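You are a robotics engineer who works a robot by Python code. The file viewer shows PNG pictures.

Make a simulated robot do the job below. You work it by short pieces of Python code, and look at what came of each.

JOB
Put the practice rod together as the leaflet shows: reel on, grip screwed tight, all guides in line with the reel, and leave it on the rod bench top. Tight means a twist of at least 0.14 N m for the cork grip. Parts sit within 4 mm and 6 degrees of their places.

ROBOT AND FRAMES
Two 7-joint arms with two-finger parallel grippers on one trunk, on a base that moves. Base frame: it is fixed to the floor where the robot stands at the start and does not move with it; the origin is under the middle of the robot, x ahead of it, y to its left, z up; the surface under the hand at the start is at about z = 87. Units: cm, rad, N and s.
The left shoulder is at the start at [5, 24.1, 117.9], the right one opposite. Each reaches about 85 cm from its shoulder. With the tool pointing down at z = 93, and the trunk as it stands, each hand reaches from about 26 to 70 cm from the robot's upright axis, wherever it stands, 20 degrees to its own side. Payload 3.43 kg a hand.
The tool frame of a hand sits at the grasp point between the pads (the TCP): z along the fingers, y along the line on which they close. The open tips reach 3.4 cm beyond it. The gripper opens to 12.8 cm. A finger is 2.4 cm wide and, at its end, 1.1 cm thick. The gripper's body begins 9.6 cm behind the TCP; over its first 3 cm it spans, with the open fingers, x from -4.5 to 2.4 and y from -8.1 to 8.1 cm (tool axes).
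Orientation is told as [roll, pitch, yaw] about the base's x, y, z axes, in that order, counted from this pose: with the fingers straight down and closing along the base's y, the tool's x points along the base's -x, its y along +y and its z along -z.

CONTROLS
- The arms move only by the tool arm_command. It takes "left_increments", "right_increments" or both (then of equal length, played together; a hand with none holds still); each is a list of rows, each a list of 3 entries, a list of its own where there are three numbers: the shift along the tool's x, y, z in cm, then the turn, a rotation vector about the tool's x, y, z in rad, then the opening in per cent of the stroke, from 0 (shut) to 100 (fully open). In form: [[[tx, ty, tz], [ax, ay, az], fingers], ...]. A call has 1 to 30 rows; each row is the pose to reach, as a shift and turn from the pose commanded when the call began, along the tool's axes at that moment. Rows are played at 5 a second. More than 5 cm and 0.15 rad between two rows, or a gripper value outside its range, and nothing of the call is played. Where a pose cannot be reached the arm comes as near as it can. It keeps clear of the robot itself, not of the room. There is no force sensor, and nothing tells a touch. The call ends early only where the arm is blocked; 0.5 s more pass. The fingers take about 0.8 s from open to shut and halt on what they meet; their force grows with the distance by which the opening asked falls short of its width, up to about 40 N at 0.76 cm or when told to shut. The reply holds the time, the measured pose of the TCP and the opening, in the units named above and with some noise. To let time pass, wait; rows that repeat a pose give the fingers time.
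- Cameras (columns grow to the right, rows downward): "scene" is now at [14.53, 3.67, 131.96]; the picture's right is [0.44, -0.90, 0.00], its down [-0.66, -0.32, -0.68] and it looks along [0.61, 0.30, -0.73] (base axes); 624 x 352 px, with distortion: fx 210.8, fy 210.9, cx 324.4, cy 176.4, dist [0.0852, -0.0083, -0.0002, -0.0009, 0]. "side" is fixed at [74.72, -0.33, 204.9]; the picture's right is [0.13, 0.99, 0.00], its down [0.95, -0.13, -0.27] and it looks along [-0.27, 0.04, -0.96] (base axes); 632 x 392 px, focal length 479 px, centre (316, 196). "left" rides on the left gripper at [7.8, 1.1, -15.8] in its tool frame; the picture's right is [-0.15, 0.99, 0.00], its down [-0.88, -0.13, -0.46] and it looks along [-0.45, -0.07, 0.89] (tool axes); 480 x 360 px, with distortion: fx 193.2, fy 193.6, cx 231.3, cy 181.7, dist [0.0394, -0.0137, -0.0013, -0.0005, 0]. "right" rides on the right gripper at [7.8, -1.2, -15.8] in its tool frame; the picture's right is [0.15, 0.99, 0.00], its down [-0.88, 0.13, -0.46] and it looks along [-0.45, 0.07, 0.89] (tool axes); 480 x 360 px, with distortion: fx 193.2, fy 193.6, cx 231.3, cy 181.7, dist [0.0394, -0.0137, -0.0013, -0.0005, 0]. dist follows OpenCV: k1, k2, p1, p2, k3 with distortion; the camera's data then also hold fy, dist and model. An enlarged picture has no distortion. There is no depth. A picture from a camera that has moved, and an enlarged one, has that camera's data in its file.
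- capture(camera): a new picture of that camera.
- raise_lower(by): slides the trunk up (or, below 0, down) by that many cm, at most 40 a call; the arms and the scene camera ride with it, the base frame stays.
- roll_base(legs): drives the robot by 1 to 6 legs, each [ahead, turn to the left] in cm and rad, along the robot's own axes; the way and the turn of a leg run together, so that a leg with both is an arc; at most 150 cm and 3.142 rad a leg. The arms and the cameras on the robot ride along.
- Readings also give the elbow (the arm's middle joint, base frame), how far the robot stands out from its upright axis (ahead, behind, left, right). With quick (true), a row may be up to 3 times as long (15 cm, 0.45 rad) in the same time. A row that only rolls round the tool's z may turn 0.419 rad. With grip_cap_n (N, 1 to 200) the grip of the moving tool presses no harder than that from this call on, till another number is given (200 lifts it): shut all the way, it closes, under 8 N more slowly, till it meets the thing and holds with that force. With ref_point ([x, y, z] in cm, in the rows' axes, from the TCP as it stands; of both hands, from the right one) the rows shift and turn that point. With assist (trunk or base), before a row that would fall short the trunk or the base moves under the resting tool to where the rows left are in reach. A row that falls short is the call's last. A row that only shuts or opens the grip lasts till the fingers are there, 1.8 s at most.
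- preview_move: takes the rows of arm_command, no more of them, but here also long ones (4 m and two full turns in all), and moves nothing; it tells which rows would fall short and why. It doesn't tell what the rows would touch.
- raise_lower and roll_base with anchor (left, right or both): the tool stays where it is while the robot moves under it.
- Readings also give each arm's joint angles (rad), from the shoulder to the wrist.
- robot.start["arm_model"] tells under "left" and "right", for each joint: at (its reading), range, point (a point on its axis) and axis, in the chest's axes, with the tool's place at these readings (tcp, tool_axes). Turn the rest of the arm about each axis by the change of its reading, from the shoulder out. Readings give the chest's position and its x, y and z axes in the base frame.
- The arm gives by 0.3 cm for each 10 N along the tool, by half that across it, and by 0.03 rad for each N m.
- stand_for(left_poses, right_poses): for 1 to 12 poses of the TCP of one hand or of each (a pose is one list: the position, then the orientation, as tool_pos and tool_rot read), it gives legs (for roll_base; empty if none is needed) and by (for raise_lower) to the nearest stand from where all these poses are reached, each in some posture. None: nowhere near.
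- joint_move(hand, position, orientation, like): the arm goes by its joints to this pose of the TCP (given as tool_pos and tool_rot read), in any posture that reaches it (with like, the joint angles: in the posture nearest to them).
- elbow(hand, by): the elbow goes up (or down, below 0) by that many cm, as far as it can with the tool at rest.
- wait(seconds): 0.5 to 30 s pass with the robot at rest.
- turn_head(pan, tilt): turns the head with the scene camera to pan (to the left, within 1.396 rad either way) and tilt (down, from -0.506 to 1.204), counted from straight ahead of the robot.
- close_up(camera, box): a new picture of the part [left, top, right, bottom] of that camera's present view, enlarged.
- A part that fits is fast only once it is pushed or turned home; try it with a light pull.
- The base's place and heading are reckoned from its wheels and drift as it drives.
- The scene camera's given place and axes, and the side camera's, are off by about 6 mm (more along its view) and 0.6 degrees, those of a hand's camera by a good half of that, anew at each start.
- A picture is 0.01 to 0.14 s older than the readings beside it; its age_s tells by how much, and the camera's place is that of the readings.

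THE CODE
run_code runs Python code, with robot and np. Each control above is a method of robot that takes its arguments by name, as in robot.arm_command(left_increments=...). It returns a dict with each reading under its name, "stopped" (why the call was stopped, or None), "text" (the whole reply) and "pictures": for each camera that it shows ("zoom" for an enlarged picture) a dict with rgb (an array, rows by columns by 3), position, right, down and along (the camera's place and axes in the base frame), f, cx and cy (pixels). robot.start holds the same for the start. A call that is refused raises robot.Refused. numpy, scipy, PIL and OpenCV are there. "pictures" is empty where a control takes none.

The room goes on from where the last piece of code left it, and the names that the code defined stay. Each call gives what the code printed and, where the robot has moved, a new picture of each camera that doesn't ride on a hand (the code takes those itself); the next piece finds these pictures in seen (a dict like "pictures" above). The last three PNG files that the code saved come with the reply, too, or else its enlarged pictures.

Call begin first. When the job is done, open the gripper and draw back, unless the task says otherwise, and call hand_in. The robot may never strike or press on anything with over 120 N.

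Request:
begin()

```text
The code runs in /workdir/runs/start0.
time: 0.0
left_tool_pos: [33.03, 17.0, 116.74]
left_tool_rot: [-0.002, 0.001, 0.003]
left_grip_width: 12.8
left_joint angles: [2.112, 0.775, -1.412, 1.99, 2.168, -1.873, 1.34]
left_elbow: [24.92, 44.33, 130.59]
right_tool_pos: [49.45, -11.6, 112.21]
right_tool_rot: [-0.001, 0.001, -0.001]
right_grip_width: 12.79
right_joint angles: [1.997, 0.421, -1.637, 1.382, -1.206, 1.747, -2.159]
right_elbow: [31.16, -34.89, 129.86]
trunk travel left (down, up): [-35.0, 5.1]
robot x, y, heading: [-0.1, 0.41, -0.002]
stands out: [54.2, 28.0, 50.6, 41.3]
chest position: [0.0, -0.02, 117.88]
chest axes: [[1.0, 0.0, 0.0], [0.0, 1.0, 0.0], [0.0, 0.0, 1.0]]
head pan, tilt: [0.454, 0.819]
at 0 s; pictures: scene, side
```

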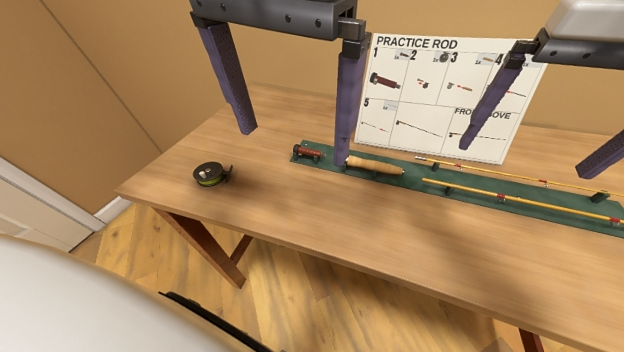

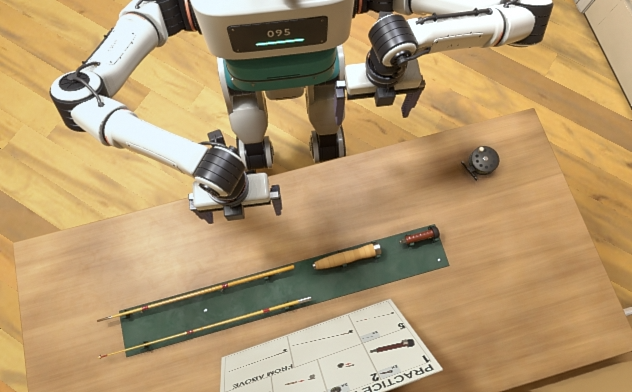

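```python
from PIL import Image
import cv2, json
print(robot.start.keys())
print(json.dumps(robot.start["arm_model"]))
def save(p,name,scale=1):
    im=Image.fromarray(np.asarray(p['rgb']).astype(np.uint8))
    if scale!=1: im=im.resize((int(im.width*scale),int(im.height*scale)),Image.LANCZOS)
    im.save(name)
r=robot.close_up(camera="scene",box=[345,25,555,170])
print(r['text'])
print({k:(v if k!='rgb' else v.shape) for k,v in r['pictures']['zoom'].items()})
save(r['pictures']['zoom'],'a.png')
r=robot.close_up(camera="side",box=[210,290,450,392])
save(r['pictures']['zoom'],'b.png')
r=robot.close_up(camera="side",box=[300,130,520,290])
save(r['pictures']['zoom'],'c.png')
```

```text
dict_keys(['stopped', 'text', 'time', 'left_tool_pos', 'left_tool_rot', 'left_grip_width', 'left_joint angles', 'left_elbow', 'right_tool_pos', 'right_tool_rot', 'right_grip_width', 'right_joint angles', 'right_elbow', 'trunk travel left (down, up)', 'robot x, y, heading', 'stands out', 'chest position', 'chest axes', 'head pan, tilt', 'pictures', 'arm_model'])
{"left": {"at": [2.11132, 0.77458, -1.41162, 1.98968, 2.16822, -1.87204, 1.34094], "range": [[-1.15192, 2.96706], [-0.40143, 2.56563], [-2.56563, 2.56563], [0.03491, 2.51327], [-2.86234, 2.86234], [-2.00713, 2.00713], [-3.00197, 3.00197]], "point": [[5.0, 17.68, 0.0], [5.0, 24.12, 0.0], [10.7, 30.62, 3.42], [25.02, 44.38, 12.38], [28.64, 36.17, 16.33], [33.07, 17.21, 22.43], [33.07, 17.2, 16.93]], "axis": [[0.0, -1.0, 0.0], [-0.5146, 0.0, 0.8574], [-0.6128, -0.6994, -0.3678], [0.6032, -0.1133, -0.7895], [-0.2172, 0.9291, -0.2992], [-0.9738, -0.2273, 0.001], [0.0004, 0.0029, 1.0]], "slides": [false, false, false, false, false, false, false], "tcp": [33.06, 17.15, -1.17], "tool_axes": [[-1.0, 0.0007, 0.0004], [0.0007, 1.0, -0.0029], [-0.0004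, -0.0029, -1.0]]}, "right": {"at": [1.99683, 0.42062, -1.63764, 1.38265, -1.20672, 1.7469, -2.15967], "range": [[-1.15192, 2.96706], [-0.40143, 2.56563], [-2.56563, 2.56563], [0.03491, 2.51327], [-2.86234, 2.86234], [-2.00713, 2.00713], [-3.00197, 3.00197]], "point": [[5.0, -17.67, 0.0], [5.0, -24.11, 0.0], [12.73, -27.91, 3.51], [31.56, -34.95, 11.91], [38.3, -28.24, 14.3], [49.46, -11.54, 17.9], [49.47, -11.54, 12.4]], "axis": [[0.0, -1.0, 0.0], [0.4133, 0.0, -0.9106], [0.8312, -0.4083, 0.3773], [-0.3875, 0.061, 0.9198], [0.5471, 0.8183, 0.1762], [-0.8313, 0.5558, -0.0001], [0.0006, 0.0008, -1.0]], "slides": [false, false, false, false, false, false, false], "tcp": [49.48, -11.53, -5.7], "tool_axes": [[-1.0, 0.0005, -0.0006], [0.0005, 1.0, 0.0008], [0.0006, 0.0008, -1.0]]}}
2.51 times; it has an f, cx and cy of its own
{'position': array([ 14.53,   3.67, 131.96]), 'right': array([ 0.4387, -0.8987,  0.    ]), 'down': array([-0.656 , -0.3202, -0.6835]), 'along': array([ 0.6142,  0.2998, -0.73  ]), 'f': 528.7, 'cx': 18.3, 'cy': 364.9, 'age_s': 0.099, 'rgb': (350, 624, 3)}
at 0 s; pictures: a.png, b.png, c.png
```

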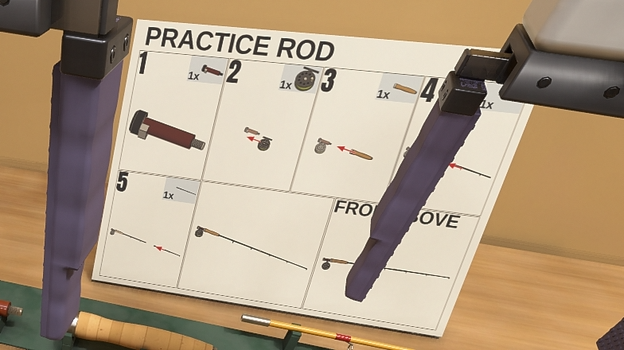

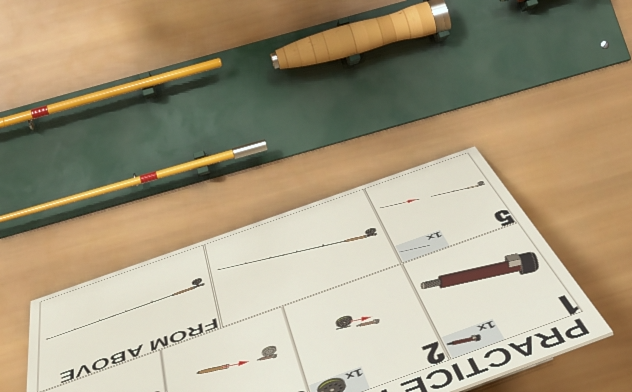

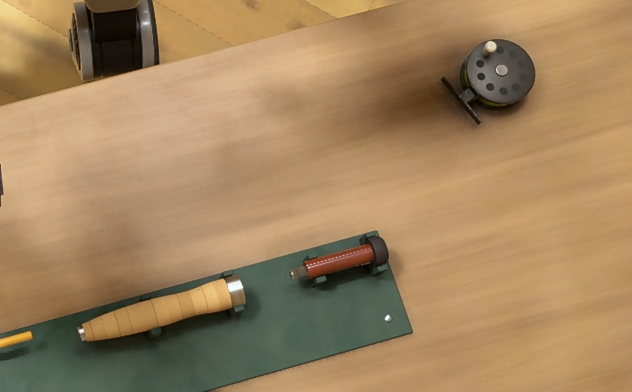

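```python
r=robot.close_up(camera="scene",box=[362,48,432,108]); save(r['pictures']['zoom'],'a.png')
r=robot.capture(camera="left"); save(r['pictures']['left'],'b.png',1.5)
r=robot.capture(camera="right"); save(r['pictures']['right'],'c.png',1.5)
```

```text
at 0 s; pictures: a.png, b.png, c.png
```

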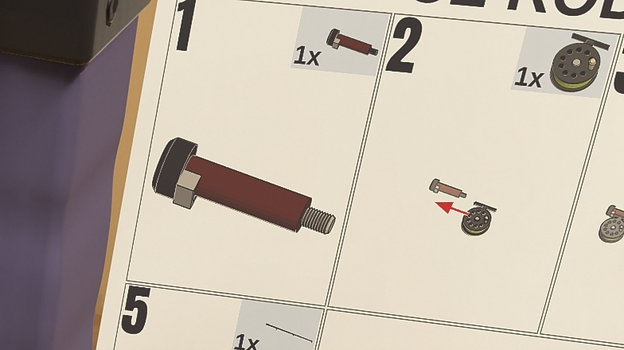

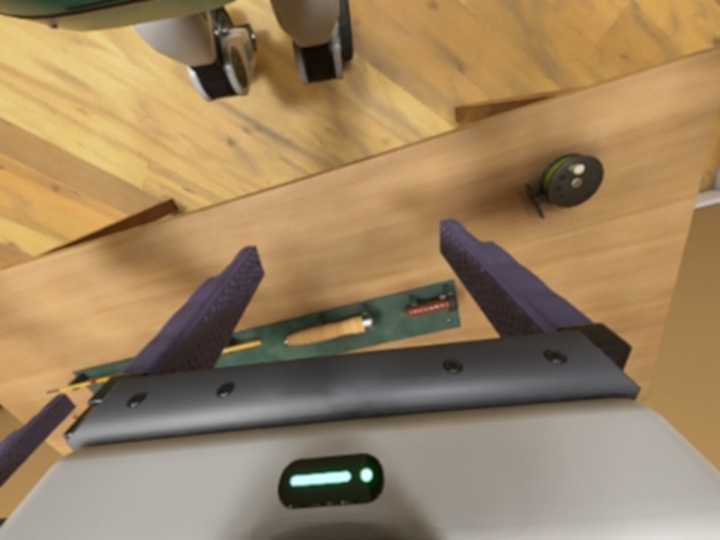

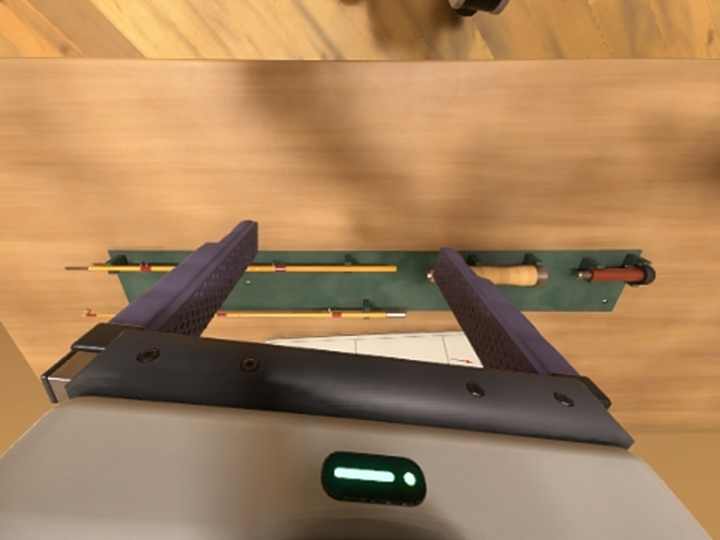

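```python
from scipy.spatial.transform import Rotation as Rot
R0=np.array([[-1,0,0],[0,1,0],[0,0,-1.]])
def rpy2R(r): return Rot.from_euler('xyz',r).as_matrix()@R0
def R2rpy(R): return Rot.from_matrix(R@R0.T).as_euler('xyz')
S={'last':robot.start}
def upd(r):
    if 'left_tool_pos' in r: S['last']=r
    return r
def pose(h):
    r=S['last']; return np.array(r[h+'_tool_pos'],float), rpy2R(r[h+'_tool_rot'])
def ray(p,u,v):
    if p.get('dist') is not None:
        K=np.array([[p['f'],0,p['cx']],[0,p.get('fy',p['f']),p['cy']],[0,0,1.]])
        x,y=cv2.undistortPoints(np.array([[[u,v]]],float),K,np.array(p['dist'],float))[0,0]
    else:
        x=(u-p['cx'])/p['f']; y=(v-p['cy'])/p['f']
    d=np.array(p['along'])+x*np.array(p['right'])+y*np.array(p['down'])
    return np.array(p['position'],float), d/np.linalg.norm(d)
def onz(p,u,v,z):
    o,d=ray(p,u,v); return o+d*(z-o[2])/d[2]
def proj(p,X):
    X=np.asarray(X,float)-np.array(p['position'])
    c=np.array([X@np.array(p['right']),X@np.array(p['down']),X@np.array(p['along'])])
    if p.get('dist') is not None:
        K=np.array([[p['f'],0,p['cx']],[0,p.get('fy',p['f']),p['cy']],[0,0,1.]])
        return cv2.projectPoints(c[None],np.zeros(3),np.zeros(3),K,np.array(p['dist'],float))[0][0,0]
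    return np.array([p['cx']+p['f']*c[0]/c[2],p['cy']+p['f']*c[1]/c[2]])
def tri(rays):
    A=np.zeros((3,3));b=np.zeros(3)
    for o,d in rays:
        M=np.eye(3)-np.outer(d,d);A+=M;b+=M@o
    X=np.linalg.solve(A,b)
    return X,[round(float(np.linalg.norm(np.cross(X-o,d))),2) for o,d in rays]
np.set_printoptions(precision=3,suppress=True,linewidth=150)
print({k:(v if k!='rgb' else v.shape) for k,v in robot.start['pictures']['scene'].items()})
# where are the parts
p=robot.start['pictures']['side']
for n,uv in dict(reel=(484,160),seat_butt=(435,232),seat_tip=(402,242),grip_hood=(380,249),grip_tip=(314,266),butt0=(294,267),butt1=(98,320),tip0=(311,298),tip1=(99,357),tblA=(534,108),tblB=(14,243),leafA=(391,299),leafB=(221,357)).items():
    print(n,onz(p,*uv,88.5))
r=upd(robot.arm_command(right_increments=[[[2*i,-2.5*i,-0.8*i],[0,0,0],100] for i in range(1,7)]))
print(r['text'])
r=robot.close_up(camera="scene",box=[345,25,555,170]); save(r['pictures']['zoom'],'a.png',1.5)
```

```text
{'position': array([ 14.53,   3.67, 131.96]), 'right': array([ 0.439, -0.899,  0.   ]), 'down': array([-0.656, -0.32 , -0.683]), 'along': array([ 0.614,  0.3  , -0.73 ]), 'f': 210.8, 'cx': 324.4, 'cy': 176.4, 'fy': 210.9, 'dist': array([ 0.085, -0.008, -0.   , -0.001,  0.   ]), 'model': 'radial', 'age_s': 0.099, 'rgb': (352, 624, 3)}
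reel [38.107 48.241 88.5  ]
seat_butt [55.016 31.956 88.5  ]
seat_tip [56.407 23.42  88.5  ]
grip_hood [57.406 17.769 88.5  ]
grip_tip [59.4    1.214 88.5  ]
butt0 [59.002 -3.621 88.5  ]
butt1 [ 65.288 -50.796  88.5  ]
tip0 [66.845 -0.485 88.5  ]
tip1 [ 73.639 -50.637  88.5  ]
tblA [25.462 64.771 88.5  ]
tblB [ 44.12  -71.094  88.5  ]
leafA [69.579 18.354 88.5  ]
leafB [ 77.337 -22.763  88.5  ]
time: 1.7
left_tool_pos: [33.03, 17.0, 116.74]
left_tool_rot: [-0.002, 0.001, 0.003]
left_grip_width: 12.8
left_joint angles: [2.112, 0.773, -1.41, 1.988, 2.169, -1.873, 1.34]
left_elbow: [25.21, 44.43, 130.38]
right_tool_pos: [37.72, -26.48, 116.91]
right_tool_rot: [0.003, -0.005, 0.0]
right_grip_width: 12.79
right_joint angles: [2.217, 0.969, -1.618, 1.855, -1.065, 1.916, -2.171]
right_elbow: [20.7, -48.67, 129.5]
right joints allow a turn about the tool's z of: [5.411, -0.873]
trunk travel left (down, up): [-35.0, 5.1]
robot x, y, heading: [-0.1, 0.41, -0.002]
stands out: [42.3, 28.0, 50.6, 54.8]
chest position: [-0.04, 0.0, 117.76]
chest axes: [[1.0, 0.0, 0.0], [0.0, 1.0, -0.0001], [0.0, 0.0001, 1.0]]
head pan, tilt: [0.454, 0.819]
at 2 s; pictures: scene, side, a.png
```

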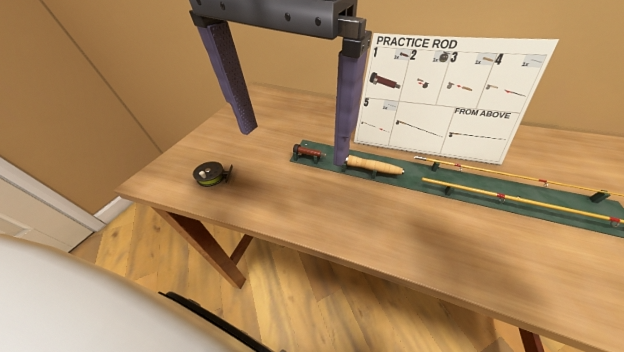

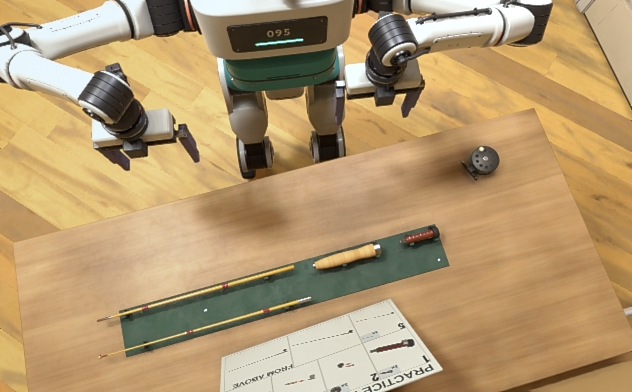

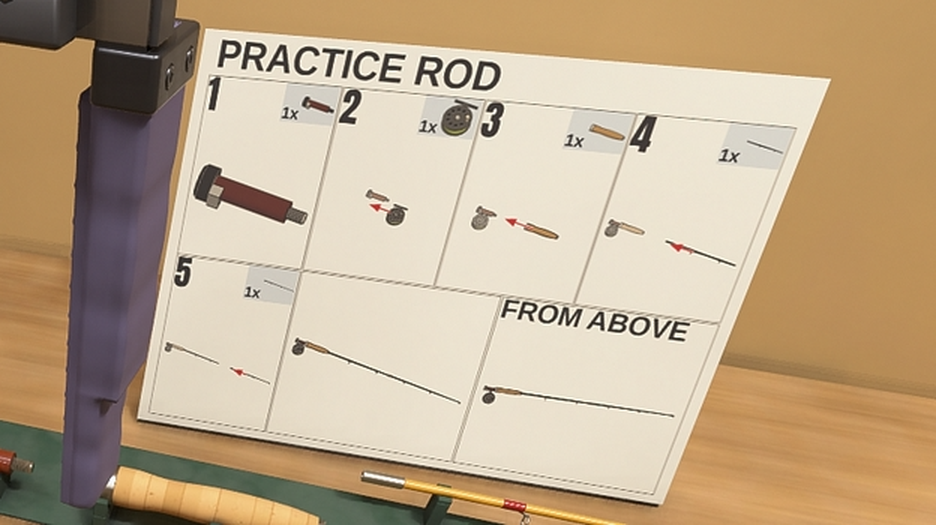

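```python
def zoom(cam,box):
    return robot.close_up(camera=cam,box=[float(b) for b in box])['pictures']['zoom']
def zc(cam,u,v,w,h=None):
    if h is None: h=w*0.56
    return zoom(cam,[u-w/2,v-h/2,u+w/2,v+h/2])
def montage(ps,name,cols=2):
    ims=[np.asarray(p['rgb']) if isinstance(p,dict) else p for p in ps]
    H=max(i.shape[0] for i in ims);W=max(i.shape[1] for i in ims)
    rows=(len(ims)+cols-1)//cols
    M=np.zeros((rows*H,cols*W,3),np.uint8)
    for k,i in enumerate(ims):
        M[(k//cols)*H:(k//cols)*H+i.shape[0],(k%cols)*W:(k%cols)*W+i.shape[1]]=i
    Image.fromarray(M).save(name)
montage([zc('scene',423,83,36),zc('scene',460,86,40),zc('scene',505,90,50),zc('scene',376,127,40)],'a.png')
montage([zc('scene',420,128,60),zc('scene',478,136,64),zc('scene',405,124,30),zc('scene',459,135,30)],'b.png')
montage([zc('scene',443,58,25),zc('scene',384,81,44),zc('scene',212,174,60),zc('scene',307,153,50)],'c.png')
```

```text
at 2 s; pictures: a.png, b.png, c.png
```

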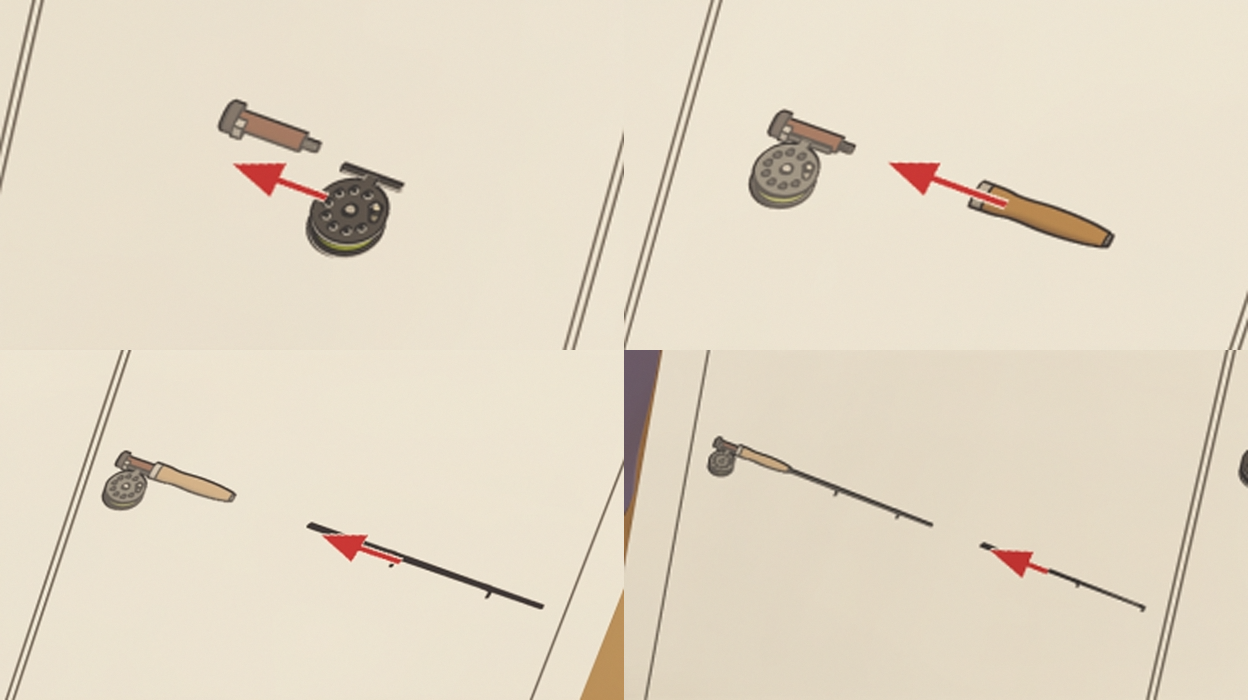

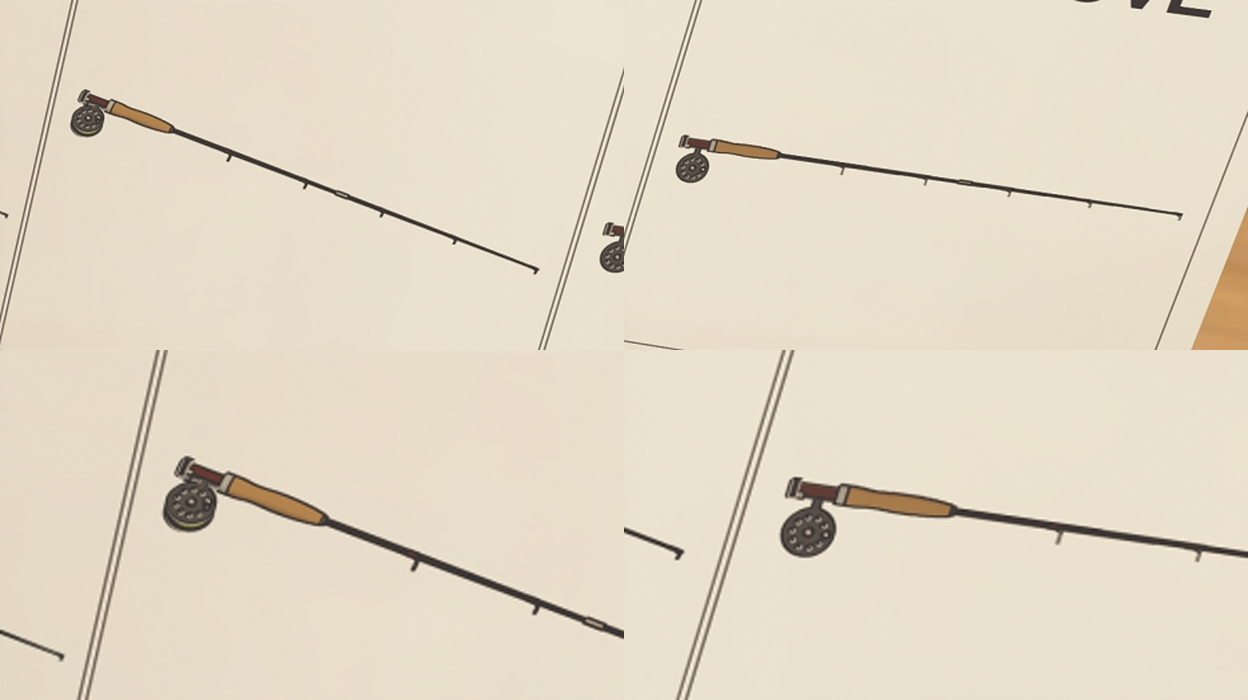

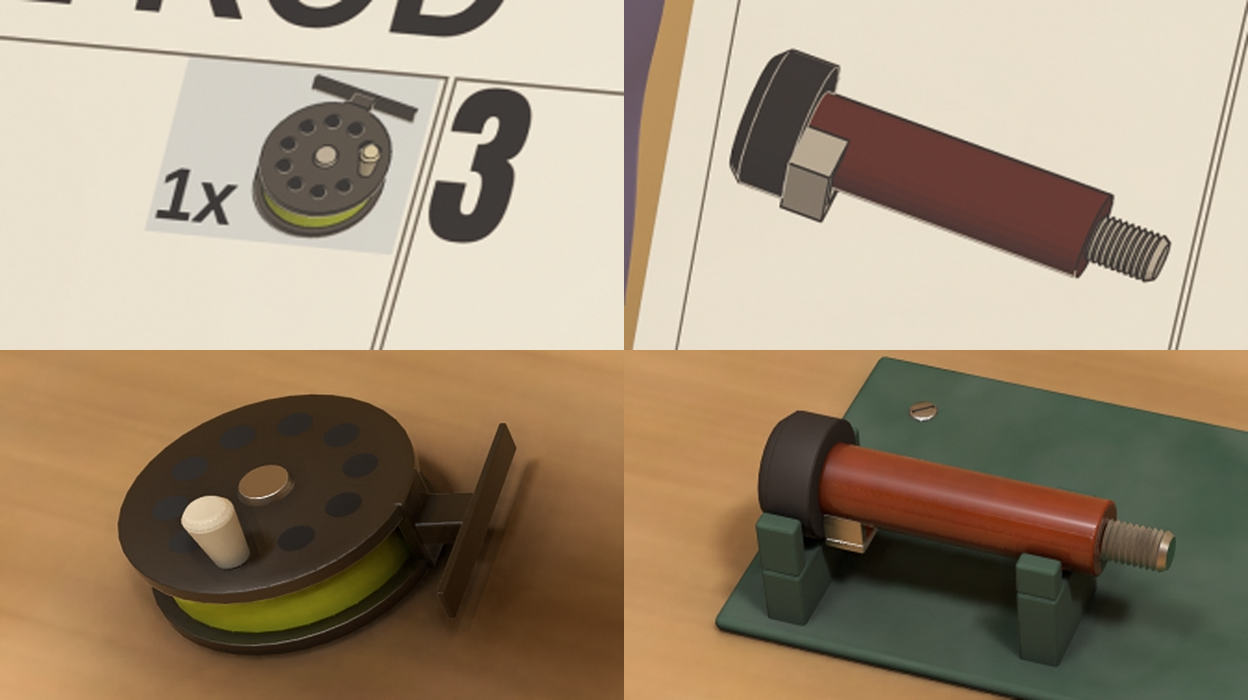

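```python
montage([zc('scene',374,166,70),zc('scene',440,180,60),zc('scene',505,197,50),zc('scene',430,160,50)],'a.png')
montage([zc('side',421,236,60),zc('side',347,257,90),zc('side',480,163,60),zc('side',290,285,100)],'b.png')
montage([zc('side',130,312,90),zc('side',130,348,90),zc('side',225,285,90),zc('side',235,318,110)],'c.png')
```

```text
at 2 s; pictures: a.png, b.png, c.png
```

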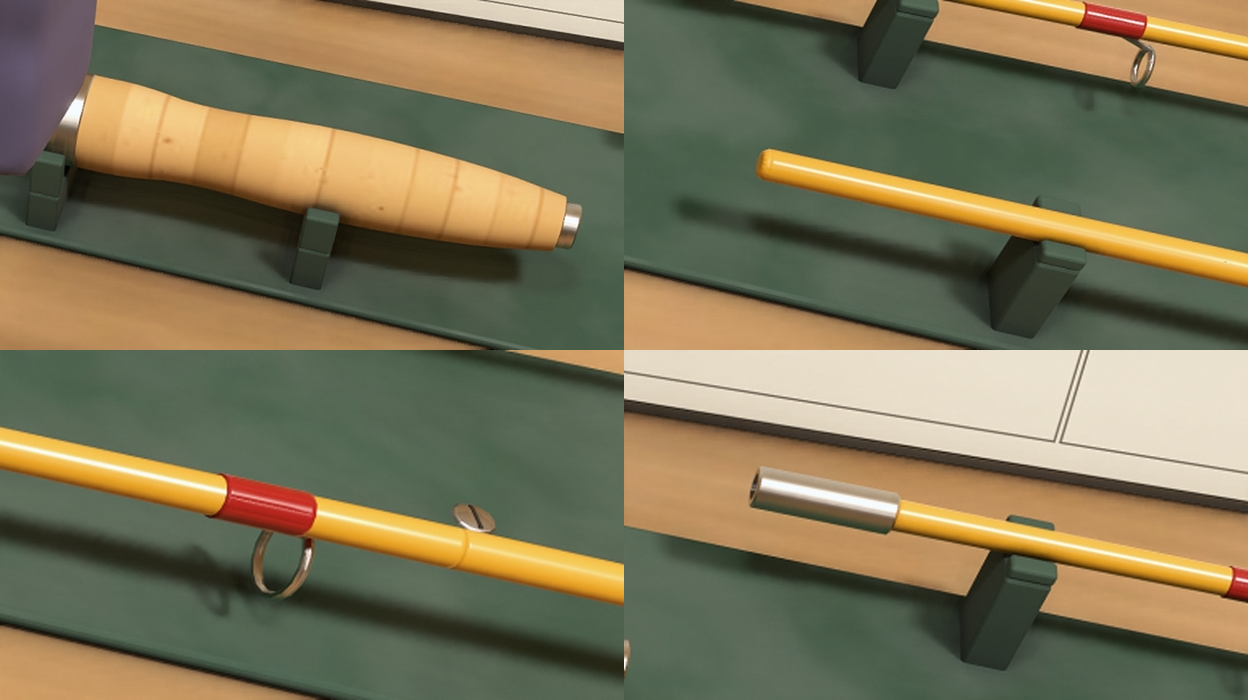

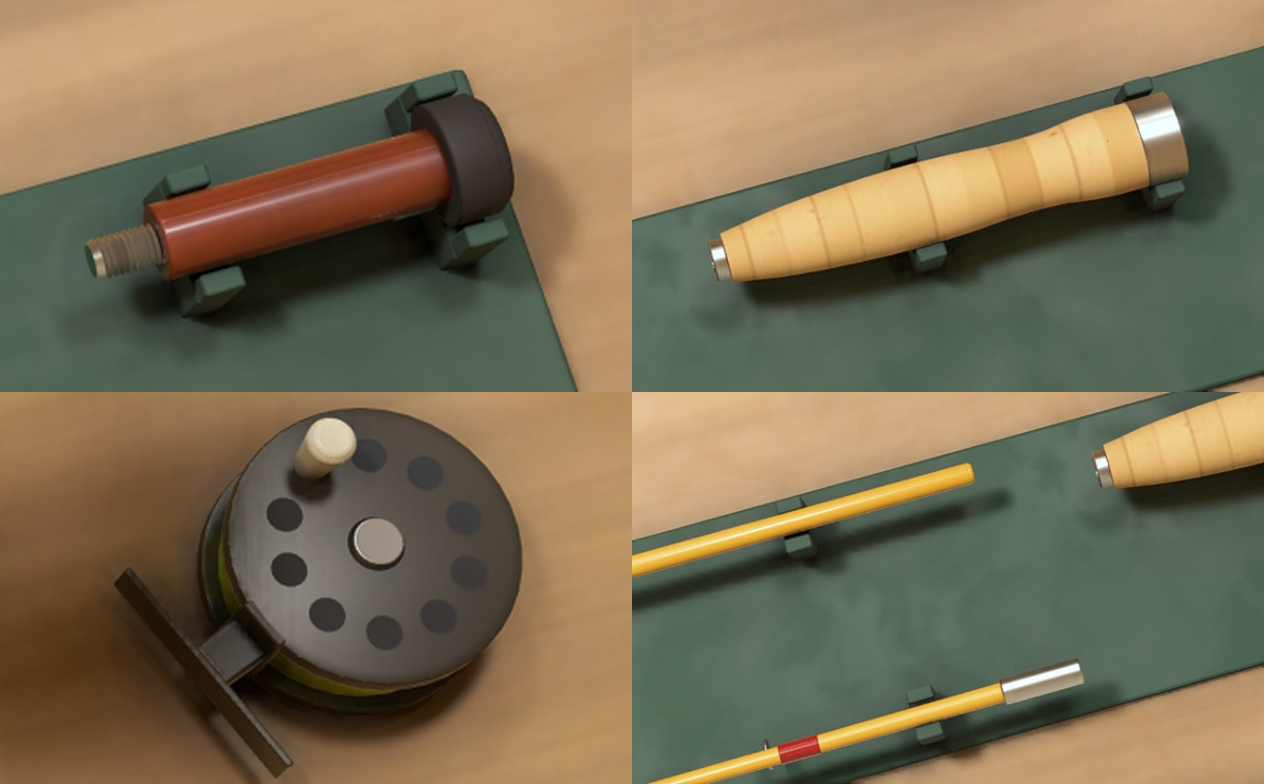

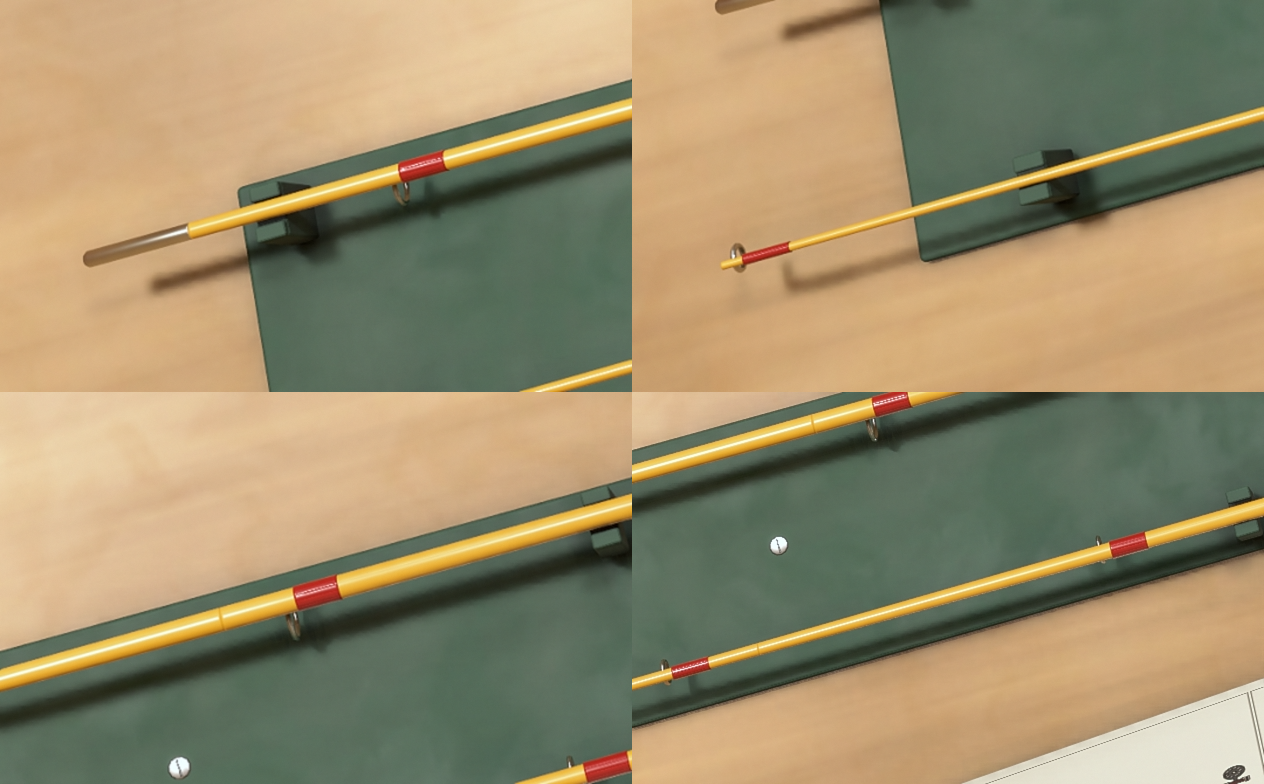

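```python
import time
for i in range(4):
    r=upd(robot.wait(seconds=0.5)); print(r['left_tool_pos'],r['left_tool_rot'],r['right_tool_pos'],r['right_tool_rot'],r['left_grip_width'],r['right_joint angles'],r['chest position'])
r=robot.capture(camera='left'); print(r['text']); print(r.keys()); print({k:(v if k!='rgb' else v.shape) for k,v in r['pictures']['left'].items()})
z=zc('left',380,120,80,60); print({k:(v if k!='rgb' else v.shape) for k,v in z.items()})
Z=dict(sc_seat=zc('scene',307,153,50),sd_seat=zc('side',421,236,60),sc_reel=zc('scene',212,174,60),sd_reel=zc('side',480,163,60))
print(tri([ray(Z['sc_seat'],1168-624,551-350),ray(Z['sd_seat'],89,261)]),'stud tip')
print(tri([ray(Z['sc_reel'],265,482-350),ray(Z['sd_reel'],379,541-392)]),'reel hub')
print(tri([ray(Z['sc_reel'],207,513-350),ray(Z['sd_reel'],331,440-392)]),'knob top')
p=seen['side']
for uv in [(255,175),(327,162)]: print(onz(p,*uv,5))
save(z,'a.png')
```

```text
[33.03, 17.0, 116.74] [-0.002, 0.001, 0.003] [37.76, -26.44, 116.9] [0.0, 0.001, 0.001] 12.8 [2.217, 0.963, -1.62, 1.854, -1.065, 1.918, -2.171] [-0.04, 0.01, 117.76]
[33.03, 16.99, 116.74] [-0.002, 0.001, 0.003] [37.76, -26.44, 116.89] [0.0, 0.001, 0.001] 12.8 [2.217, 0.963, -1.62, 1.852, -1.065, 1.918, -2.171] [-0.04, 0.0, 117.76]
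[33.03, 16.99, 116.74] [-0.002, 0.001, 0.003] [37.76, -26.44, 116.89] [0.0, 0.001, 0.001] 12.8 [2.217, 0.963, -1.62, 1.852, -1.065, 1.918, -2.171] [-0.04, 0.0, 117.76]
[33.03, 17.0, 116.74] [-0.002, 0.001, 0.003] [37.76, -26.44, 116.9] [0.0, 0.001, 0.001] 12.8 [2.217, 0.963, -1.62, 1.852, -1.065, 1.918, -2.171] [-0.04, 0.0, 117.76]
taken
dict_keys(['stopped', 'text', 'taken', 'pictures'])
{'position': array([ 25.25,  18.26, 132.58]), 'right': array([ 0.148,  0.989, -0.003]), 'down': array([ 0.881, -0.131,  0.455]), 'along': array([ 0.449, -0.07 , -0.891]), 'f': 193.2, 'cx': 231.3, 'cy': 181.7, 'fy': 193.6, 'dist': array([ 0.039, -0.014, -0.001, -0.001,  0.   ]), 'model': 'radial', 'age_s': 0.082, 'rgb': (360, 480, 3)}
{'position': array([ 25.25,  18.26, 132.58]), 'right': array([ 0.148,  0.989, -0.003]), 'down': array([ 0.881, -0.131,  0.455]), 'along': array([ 0.449, -0.07 , -0.891]), 'f': 1169.8, 'cx': -641.6, 'cy': 543.7, 'age_s': 0.082, 'rgb': (358, 480, 3)}
(array([56.584, 23.005, 91.169]), [0.75, 0.75]) stud tip
(array([37.86 , 48.701, 90.721]), [0.9, 0.9]) reel hub
(array([35.639, 47.525, 92.175]), [0.9, 0.9]) knob top
[  5.469 -18.156   5.   ]
[ 3.628 14.011  5.   ]
at 4 s; pictures: scene, side, a.png
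```

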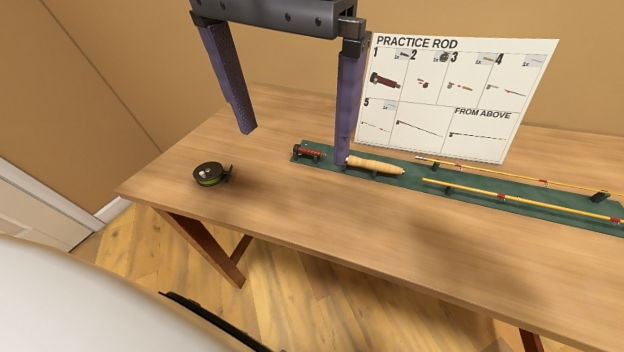

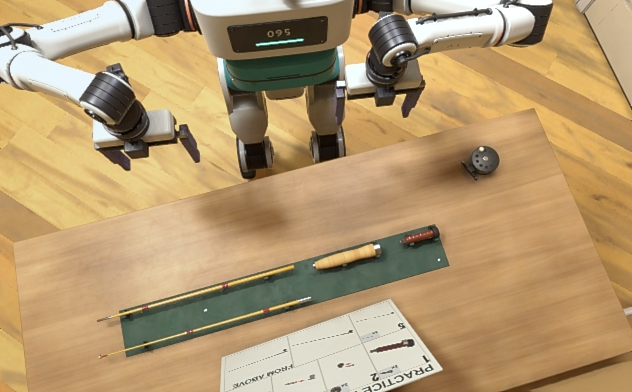

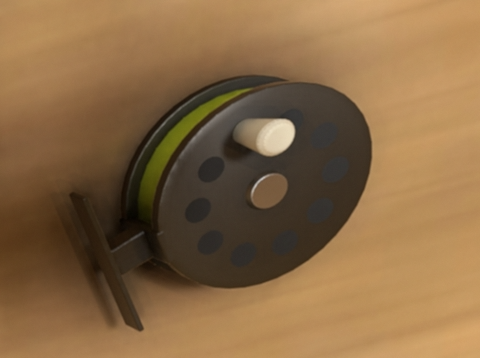

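```python
from scipy.optimize import least_squares
AM=robot.start['arm_model']
def fk(h,q,full=False):
    m=AM[h]; T=np.eye(4); pts=[]
    for i in range(7):
        p=np.array(m['point'][i]); pts.append(T[:3,:3]@p+T[:3,3])
        a=np.array(m['axis'][i]); a=a/np.linalg.norm(a)
        Ri=Rot.from_rotvec(a*(q[i]-m['at'][i])).as_matrix()
        Ti=np.eye(4);Ti[:3,:3]=Ri;Ti[:3,3]=p-Ri@p
        T=T@Ti
    P=T[:3,:3]@np.array(m['tcp'])+T[:3,3]; R=T[:3,:3]@np.array(m['tool_axes']).T
    c=np.array(S['last']['chest position']); C=np.array(S['last']['chest axes']).T
    if full: return c+C@P,C@R,[c+C@x for x in pts]
    return c+C@P,C@R
def ik(h,p,R,q0=None,w=0.02):
    rg=np.array(AM[h]['range'])
    if q0 is None: q0=S['last'][h+'_joint angles']
    q0=np.clip(np.array(q0,float),rg[:,0]+.03,rg[:,1]-.03)
    def f(q):
        P,Q=fk(h,q); return np.r_[(P-p),20*Rot.from_matrix(Q@R.T).as_rotvec(),w*10*(q-q0)]
    s=least_squares(f,q0,bounds=(rg[:,0]+.02,rg[:,1]-.02))
    return s.x,float(np.linalg.norm(s.fun[:6]))
def Rzx(z,x):
    z=np.array(z,float);z/=np.linalg.norm(z);x=np.array(x,float);x=x-z*(x@z);x/=np.linalg.norm(x)
    return np.c_[x,np.cross(z,x),z]
def rv(v): return Rot.from_rotvec(np.array(v,float)).as_matrix()
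def unit(v): v=np.array(v,float); return v/np.linalg.norm(v)
G={'left':100,'right':100}
def interp(p0,Ra,p1,Rb,v=2.5,w=0.09,n=None,ease=True):
    d=Rot.from_matrix(Rb@Ra.T).as_rotvec()
    if n is None: n=int(max(1,np.ceil(np.linalg.norm(p1-p0)/v),np.ceil(np.linalg.norm(d)/w)))+(1 if ease else 0)
    out=[]
    for i in range(1,n+1):
        t=i/n
        if ease: t=0.5*t+0.5*(0.5-0.5*np.cos(np.pi*t))
        out.append((p0+(p1-p0)*t,rv(d*t)@Ra))
    return out
def torows(p0,Ra,path,g):
    return [[[float(x) for x in Ra.T@(p-p0)],[float(x) for x in Rot.from_matrix(Ra.T@R).as_rotvec()],float(g)] for p,R in path]
def brief(r=None):
    r=r or S['last']
    for h in ('left','right'): print(h[0].upper(),r[h+'_tool_pos'],r[h+'_tool_rot'],'w',r[h+'_grip_width'],'q',r[h+'_joint angles'])
def play(paths,**kw):
    # paths: {hand:[(p,R)...]} absolute, counted from the measured pose
    n=max(len(v) for v in paths.values())
    paths={h:list(v)+[v[-1]]*(n-len(v)) for h,v in paths.items()}
    ref={h:pose(h) for h in paths}
    i=0
    while i<n:
        j=min(n,i+30)
        # keep the turn of one call under ~2.8 rad
        for h,v in paths.items():
            for k in range(i,j):
                if np.linalg.norm(Rot.from_matrix(ref[h][1].T@v[k][1]).as_rotvec())>2.9: j=max(i+1,k);break
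        a={h+'_increments':torows(*ref[h],v[i:j],G[h]) for h,v in paths.items()}
        r=upd(robot.arm_command(**a,**kw))
        extra=[l for l in r['text'].split('\n') if any(s in l for s in('short','block','stop','back'))]
        if r['stopped'] or extra:
            print('STOP',r['stopped'],extra); return False
        ref={h:v[j-1] for h,v in paths.items()}; i=j
    return True
def go(h,p,R=None,v=2.5,w=0.09,fix=0,**kw):
    p0,Ra=pose(h); p=np.array(p,float); R=Ra if R is None else R
    ok=play({h:interp(p0,Ra,p,R,v,w)},**kw)
    for k in range(fix):
        if not ok: break
        upd(robot.wait(seconds=0.5))
        p0,Ra=pose(h)
        if np.linalg.norm(p-p0)<0.03 and np.linalg.norm(Rot.from_matrix(R@Ra.T).as_rotvec())<0.002: break
        ok=play({h:[(p,R)]})
    return ok
def grip(h,g,cap=None,n=1):
    G[h]=g; kw={} if cap is None else {'grip_cap_n':cap}
    r=upd(robot.arm_command(**{h+'_increments':[[[0,0,0],[0,0,0],float(g)]]*n},**kw))
    return r[h+'_grip_width']
def preview(h,path):
    p0,Ra=pose(h); return robot.preview_move(**{h+'_increments':torows(p0,Ra,path,G[h])})['text']
for h in('left','right'): print(fk(h,S['last'][h+'_joint angles'])[0],pose(h)[0])
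r=upd(robot.roll_base(legs=[[0,0.136],[7,0]])); print(r['text'])
r=upd(robot.turn_head(pan=0.136,tilt=0.85)); print(r['text'])
```

```text
[ 33.02   17.11  116.668] [ 33.03  17.   116.74]
[ 37.684 -26.411 116.88 ] [ 37.76 -26.44 116.9 ]
time: 5.7
left_tool_pos: [37.58, 22.28, 116.68]
left_tool_rot: [-0.004, -0.001, 0.133]
left_grip_width: 12.8
left_joint angles: [2.112, 0.773, -1.41, 1.988, 2.169, -1.873, 1.34]
left_elbow: [25.84, 48.09, 130.28]
right_tool_pos: [48.04, -20.18, 116.85]
right_tool_rot: [-0.001, 0.0, 0.131]
right_grip_width: 12.79
right_joint angles: [2.215, 0.965, -1.618, 1.854, -1.065, 1.918, -2.169]
right_elbow: [33.9, -44.25, 129.18]
trunk travel left (down, up): [-34.9, 5.2]
robot x, y, heading: [7.06, 1.04, 0.13]
stands out: [42.5, 28.0, 50.6, 54.8]
chest position: [7.16, 0.92, 117.79]
chest axes: [[0.9912, 0.1326, -0.0005], [-0.1326, 0.9912, 0.0], [0.0005, 0.0, 1.0]]
head pan, tilt: [0.454, 0.819]
time: 6.9
left_tool_pos: [37.58, 22.3, 116.71]
left_tool_rot: [-0.004, -0.001, 0.133]
left_grip_width: 12.8
left_joint angles: [2.112, 0.773, -1.41, 1.988, 2.169, -1.873, 1.34]
left_elbow: [25.84, 48.09, 130.28]
right_tool_pos: [48.04, -20.19, 116.87]
right_tool_rot: [-0.001, 0.0, 0.131]
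right_grip_width: 12.79
right_joint angles: [2.215, 0.965, -1.618, 1.854, -1.065, 1.918, -2.169]
right_elbow: [33.9, -44.25, 129.18]
trunk travel left (down, up): [-34.9, 5.2]
robot x, y, heading: [7.11, 1.05, 0.13]
stands out: [42.4, 28.0, 50.6, 54.8]
chest position: [7.16, 0.93, 117.79]
chest axes: [[0.9912, 0.1326, 0.0], [-0.1326, 0.9912, 0.0], [0.0, 0.0, 1.0]]
head pan, tilt: [0.134, 0.85]
at 7 s; pictures: scene, side
```

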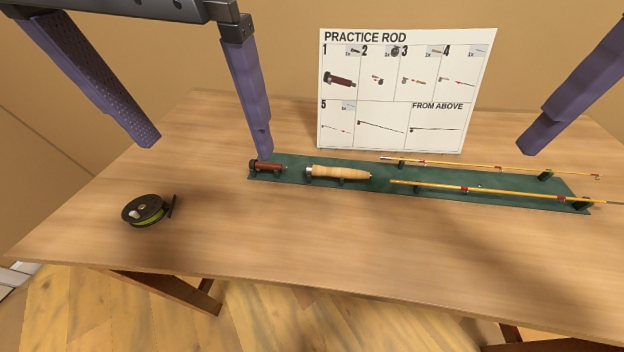

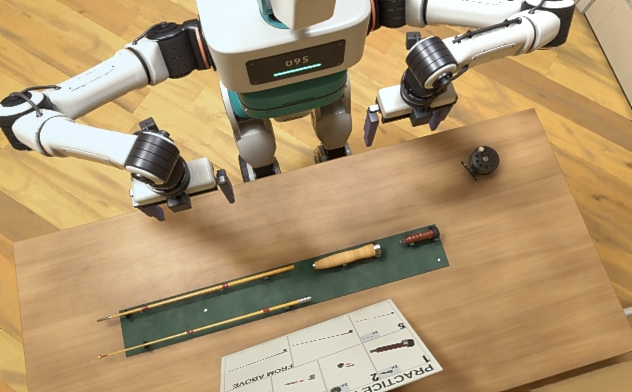

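```python
hd=0.133
F=np.array([np.cos(hd),np.sin(hd),0]);L=np.array([-np.sin(hd),np.cos(hd),0]);U=np.array([0,0,1.])
O=np.array([7.16,0.93,0])
def W(f,l,z): return O+f*F+l*L+z*U
def D(f,l,z): return f*F+l*L+z*U
def toW(p): p=np.asarray(p)-O; return np.array([p@F,p@L,p[2]])
def toD(p): p=np.asarray(p); return np.array([p@F,p@L,p[2]])
Z={}
Z['sc']=zoom('scene',[290,20,530,160]); Z['sd']=zoom('side',[210,270,450,392])
save(Z['sc'],'a.png',2); save(Z['sd'],'b.png',2)
montage([zc('scene',280,176,36),zc('scene',480,187,36),zc('side',439,260,30),zc('side',205,310,30)],'c.png')
```

```text
at 7 s; pictures: a.png, b.png, c.png
```

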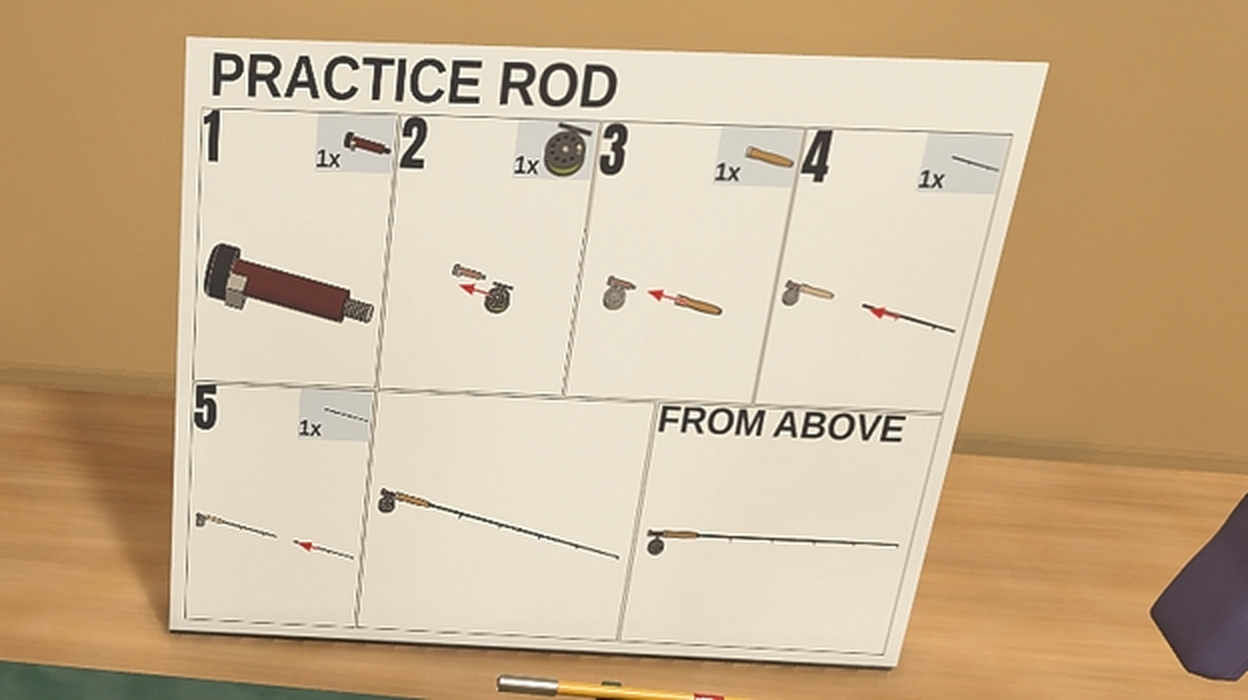

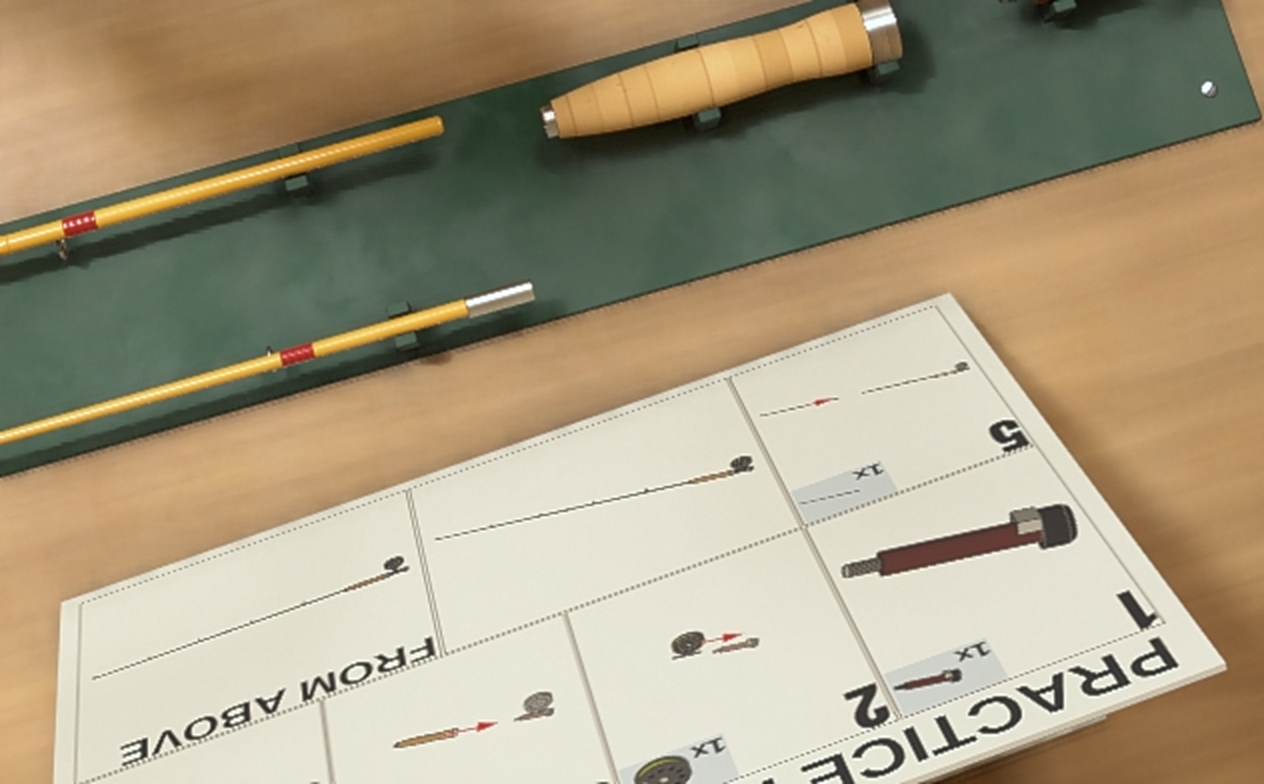

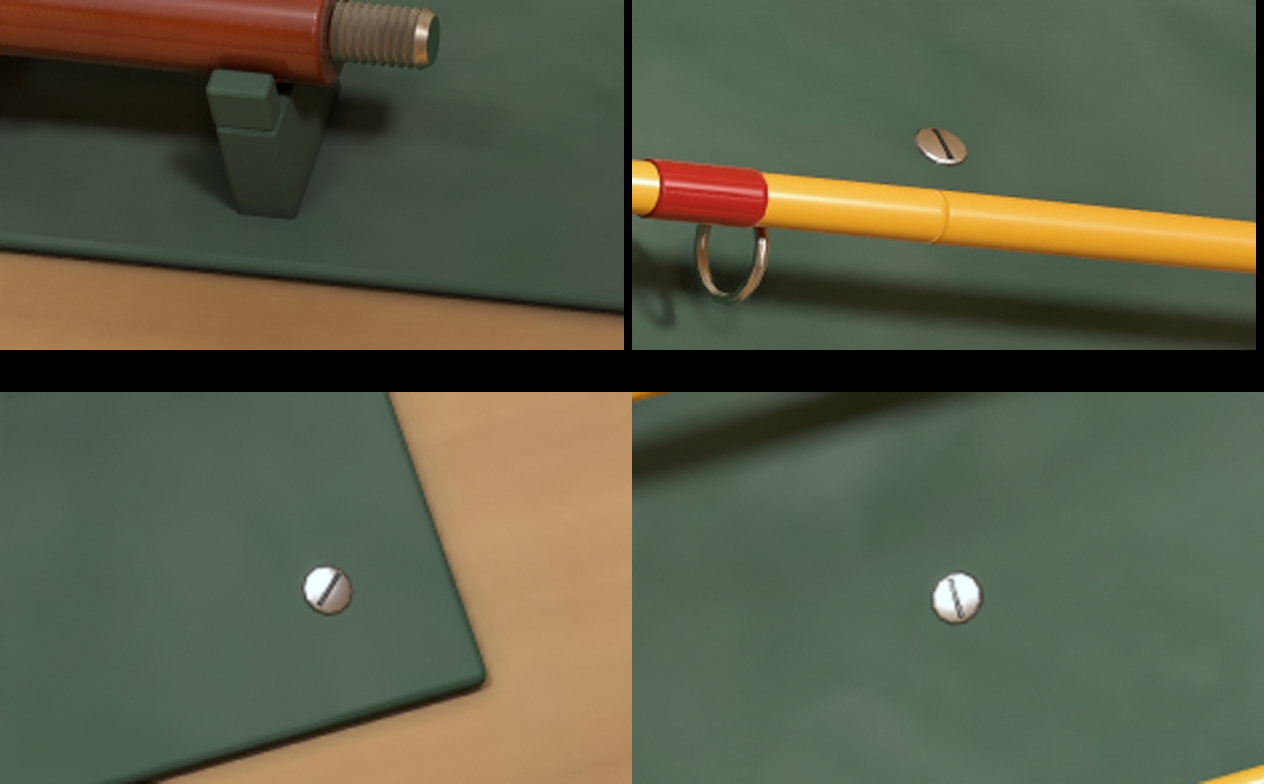

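```python
sc,sd=Z['sc'],Z['sd']
def t2(a,b): return tri([ray(sc,a[0]/2,a[1]/2),ray(sd,b[0]/2,b[1]/2)])
BL=t2((170,628),(949,293));BR=t2((895,665),(61,602));TL=t2((187,37),(1226,666))
print(BL,BR,TL)
BL,BR,TL=BL[0],BR[0],TL[0]
nL=unit(np.cross(BR-BL,TL-BL)); print(nL,toW(BL),toW(BR),toW(TL))
def onplane(p,u,v,P,n):
    o,d=ray(p,u,v); return o+d*((P-o)@n)/(d@n)
MK={}
for n,uv in dict(n1=(212,135),n2=(412,142),n3=(613,149),n4=(816,157),n5=(205,408),F=(672,420),E=(890,429),r6=(388,500),r7=(656,542),x4=(932,179),r2=(497,297)).items():
    MK[n]=(onplane(sc,uv[0]/2,uv[1]/2,BL,nL),nL,1.6)
ps=seen['side']
MK['s1']=(onz(ps,439.5,260,87.6),U,0.7); MK['s2']=(onz(ps,205.4,310,87.6),U,0.7); MK['hub']=(onz(ps,486,159.8,90.3),U,0.9)
for n in MK: print(n,toW(MK[n][0]))
VIEWS=[]
def collect(cam,names=None):
    p=robot.capture(camera=cam)['pictures'][cam]
    H,Wd=p['rgb'].shape[:2]; out={}
    for n,(X,nn,s) in MK.items():
        if names and n not in names: continue
        dd=(X-p['position'])@p['along']
        if dd<5: continue
        u,v=proj(p,X)
        w=max(Wd/6,p['f']*9/dd); h=w*H/Wd
        if cam in('scene','side'): w=max(Wd/6,p['f']*12/dd); h=w*H/Wd
        if not(8<u<Wd-8 and 8<v<H-8): continue
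        u=np.clip(u,w/2,Wd-w/2);v=np.clip(v,h/2,H-h/2)
        try: out[n]=zc(cam,u,v,w,h)
        except robot.Refused as e: print(n,e)
    VIEWS.append(dict(cam=cam,full=p,z=out,last=S['last']))
    return p
t=time.time()
# hands out of the head's view first
play({'left':interp(*pose('left'),W(32,36,117),Rzx(-U,-F)),'right':interp(*pose('right'),W(36,-34,117),Rzx(-U,-F))})
upd(robot.wait(seconds=1)); brief()
collect('side'); collect('scene')
for pan,tilt in [(0.5,0.85),(-0.35,0.7),(0,1.1),(0,0.8)]:
    upd(robot.turn_head(pan=pan,tilt=tilt)); upd(robot.wait(seconds=0.5)); collect('scene')
print(time.time()-t,[len(v['z']) for v in VIEWS])
montage([cv2.resize(z['rgb'],(312,176)) for z in VIEWS[-1]['z'].values()],'a.png',4)
```

```text
(array([69.387, 18.824, 88.621]), [0.67, 0.67]) (array([ 77.594, -22.195,  88.385]), [0.48, 0.48]) (array([ 83.922,  21.675, 114.727]), [0.56, 0.56])
[-0.852 -0.173  0.493] [64.05   9.484 88.621] [ 66.745 -32.261  88.385] [ 78.835  10.382 114.727]
n1 [ 76.828   9.389 111.079]
n2 [ 77.475  -0.837 110.997]
n3 [ 78.115 -10.961 110.917]
n4 [ 78.732 -21.043 110.801]
n5 [70.275  8.883 99.495]
F [ 72.112 -16.497  99.701]
E [ 72.862 -28.048  99.643]
r6 [68.737 -1.739 95.525]
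r7 [ 68.914 -16.927  94.025]
x4 [ 78.713 -26.952 110.063]
r2 [ 74.311  -6.208 104.794]
s1 [58.336 23.452 87.6  ]
s2 [ 55.029 -34.325  87.6  ]
hub [37.492 42.479 90.3  ]
L [34.13, 40.97, 117.19] [-0.002, 0.002, 0.135] w 12.8 q [2.585, 1.26, -1.941, 1.953, 2.093, -2.012, 0.754]
R [47.1, -28.1, 116.93] [-0.001, 0.0, 0.131] w 12.79 q [2.29, 1.166, -1.677, 1.868, -1.112, 2.007, -2.353]
48.577574491500854 [10, 14, 13, 13, 8, 14]
at 17 s; pictures: scene, side, a.png
```

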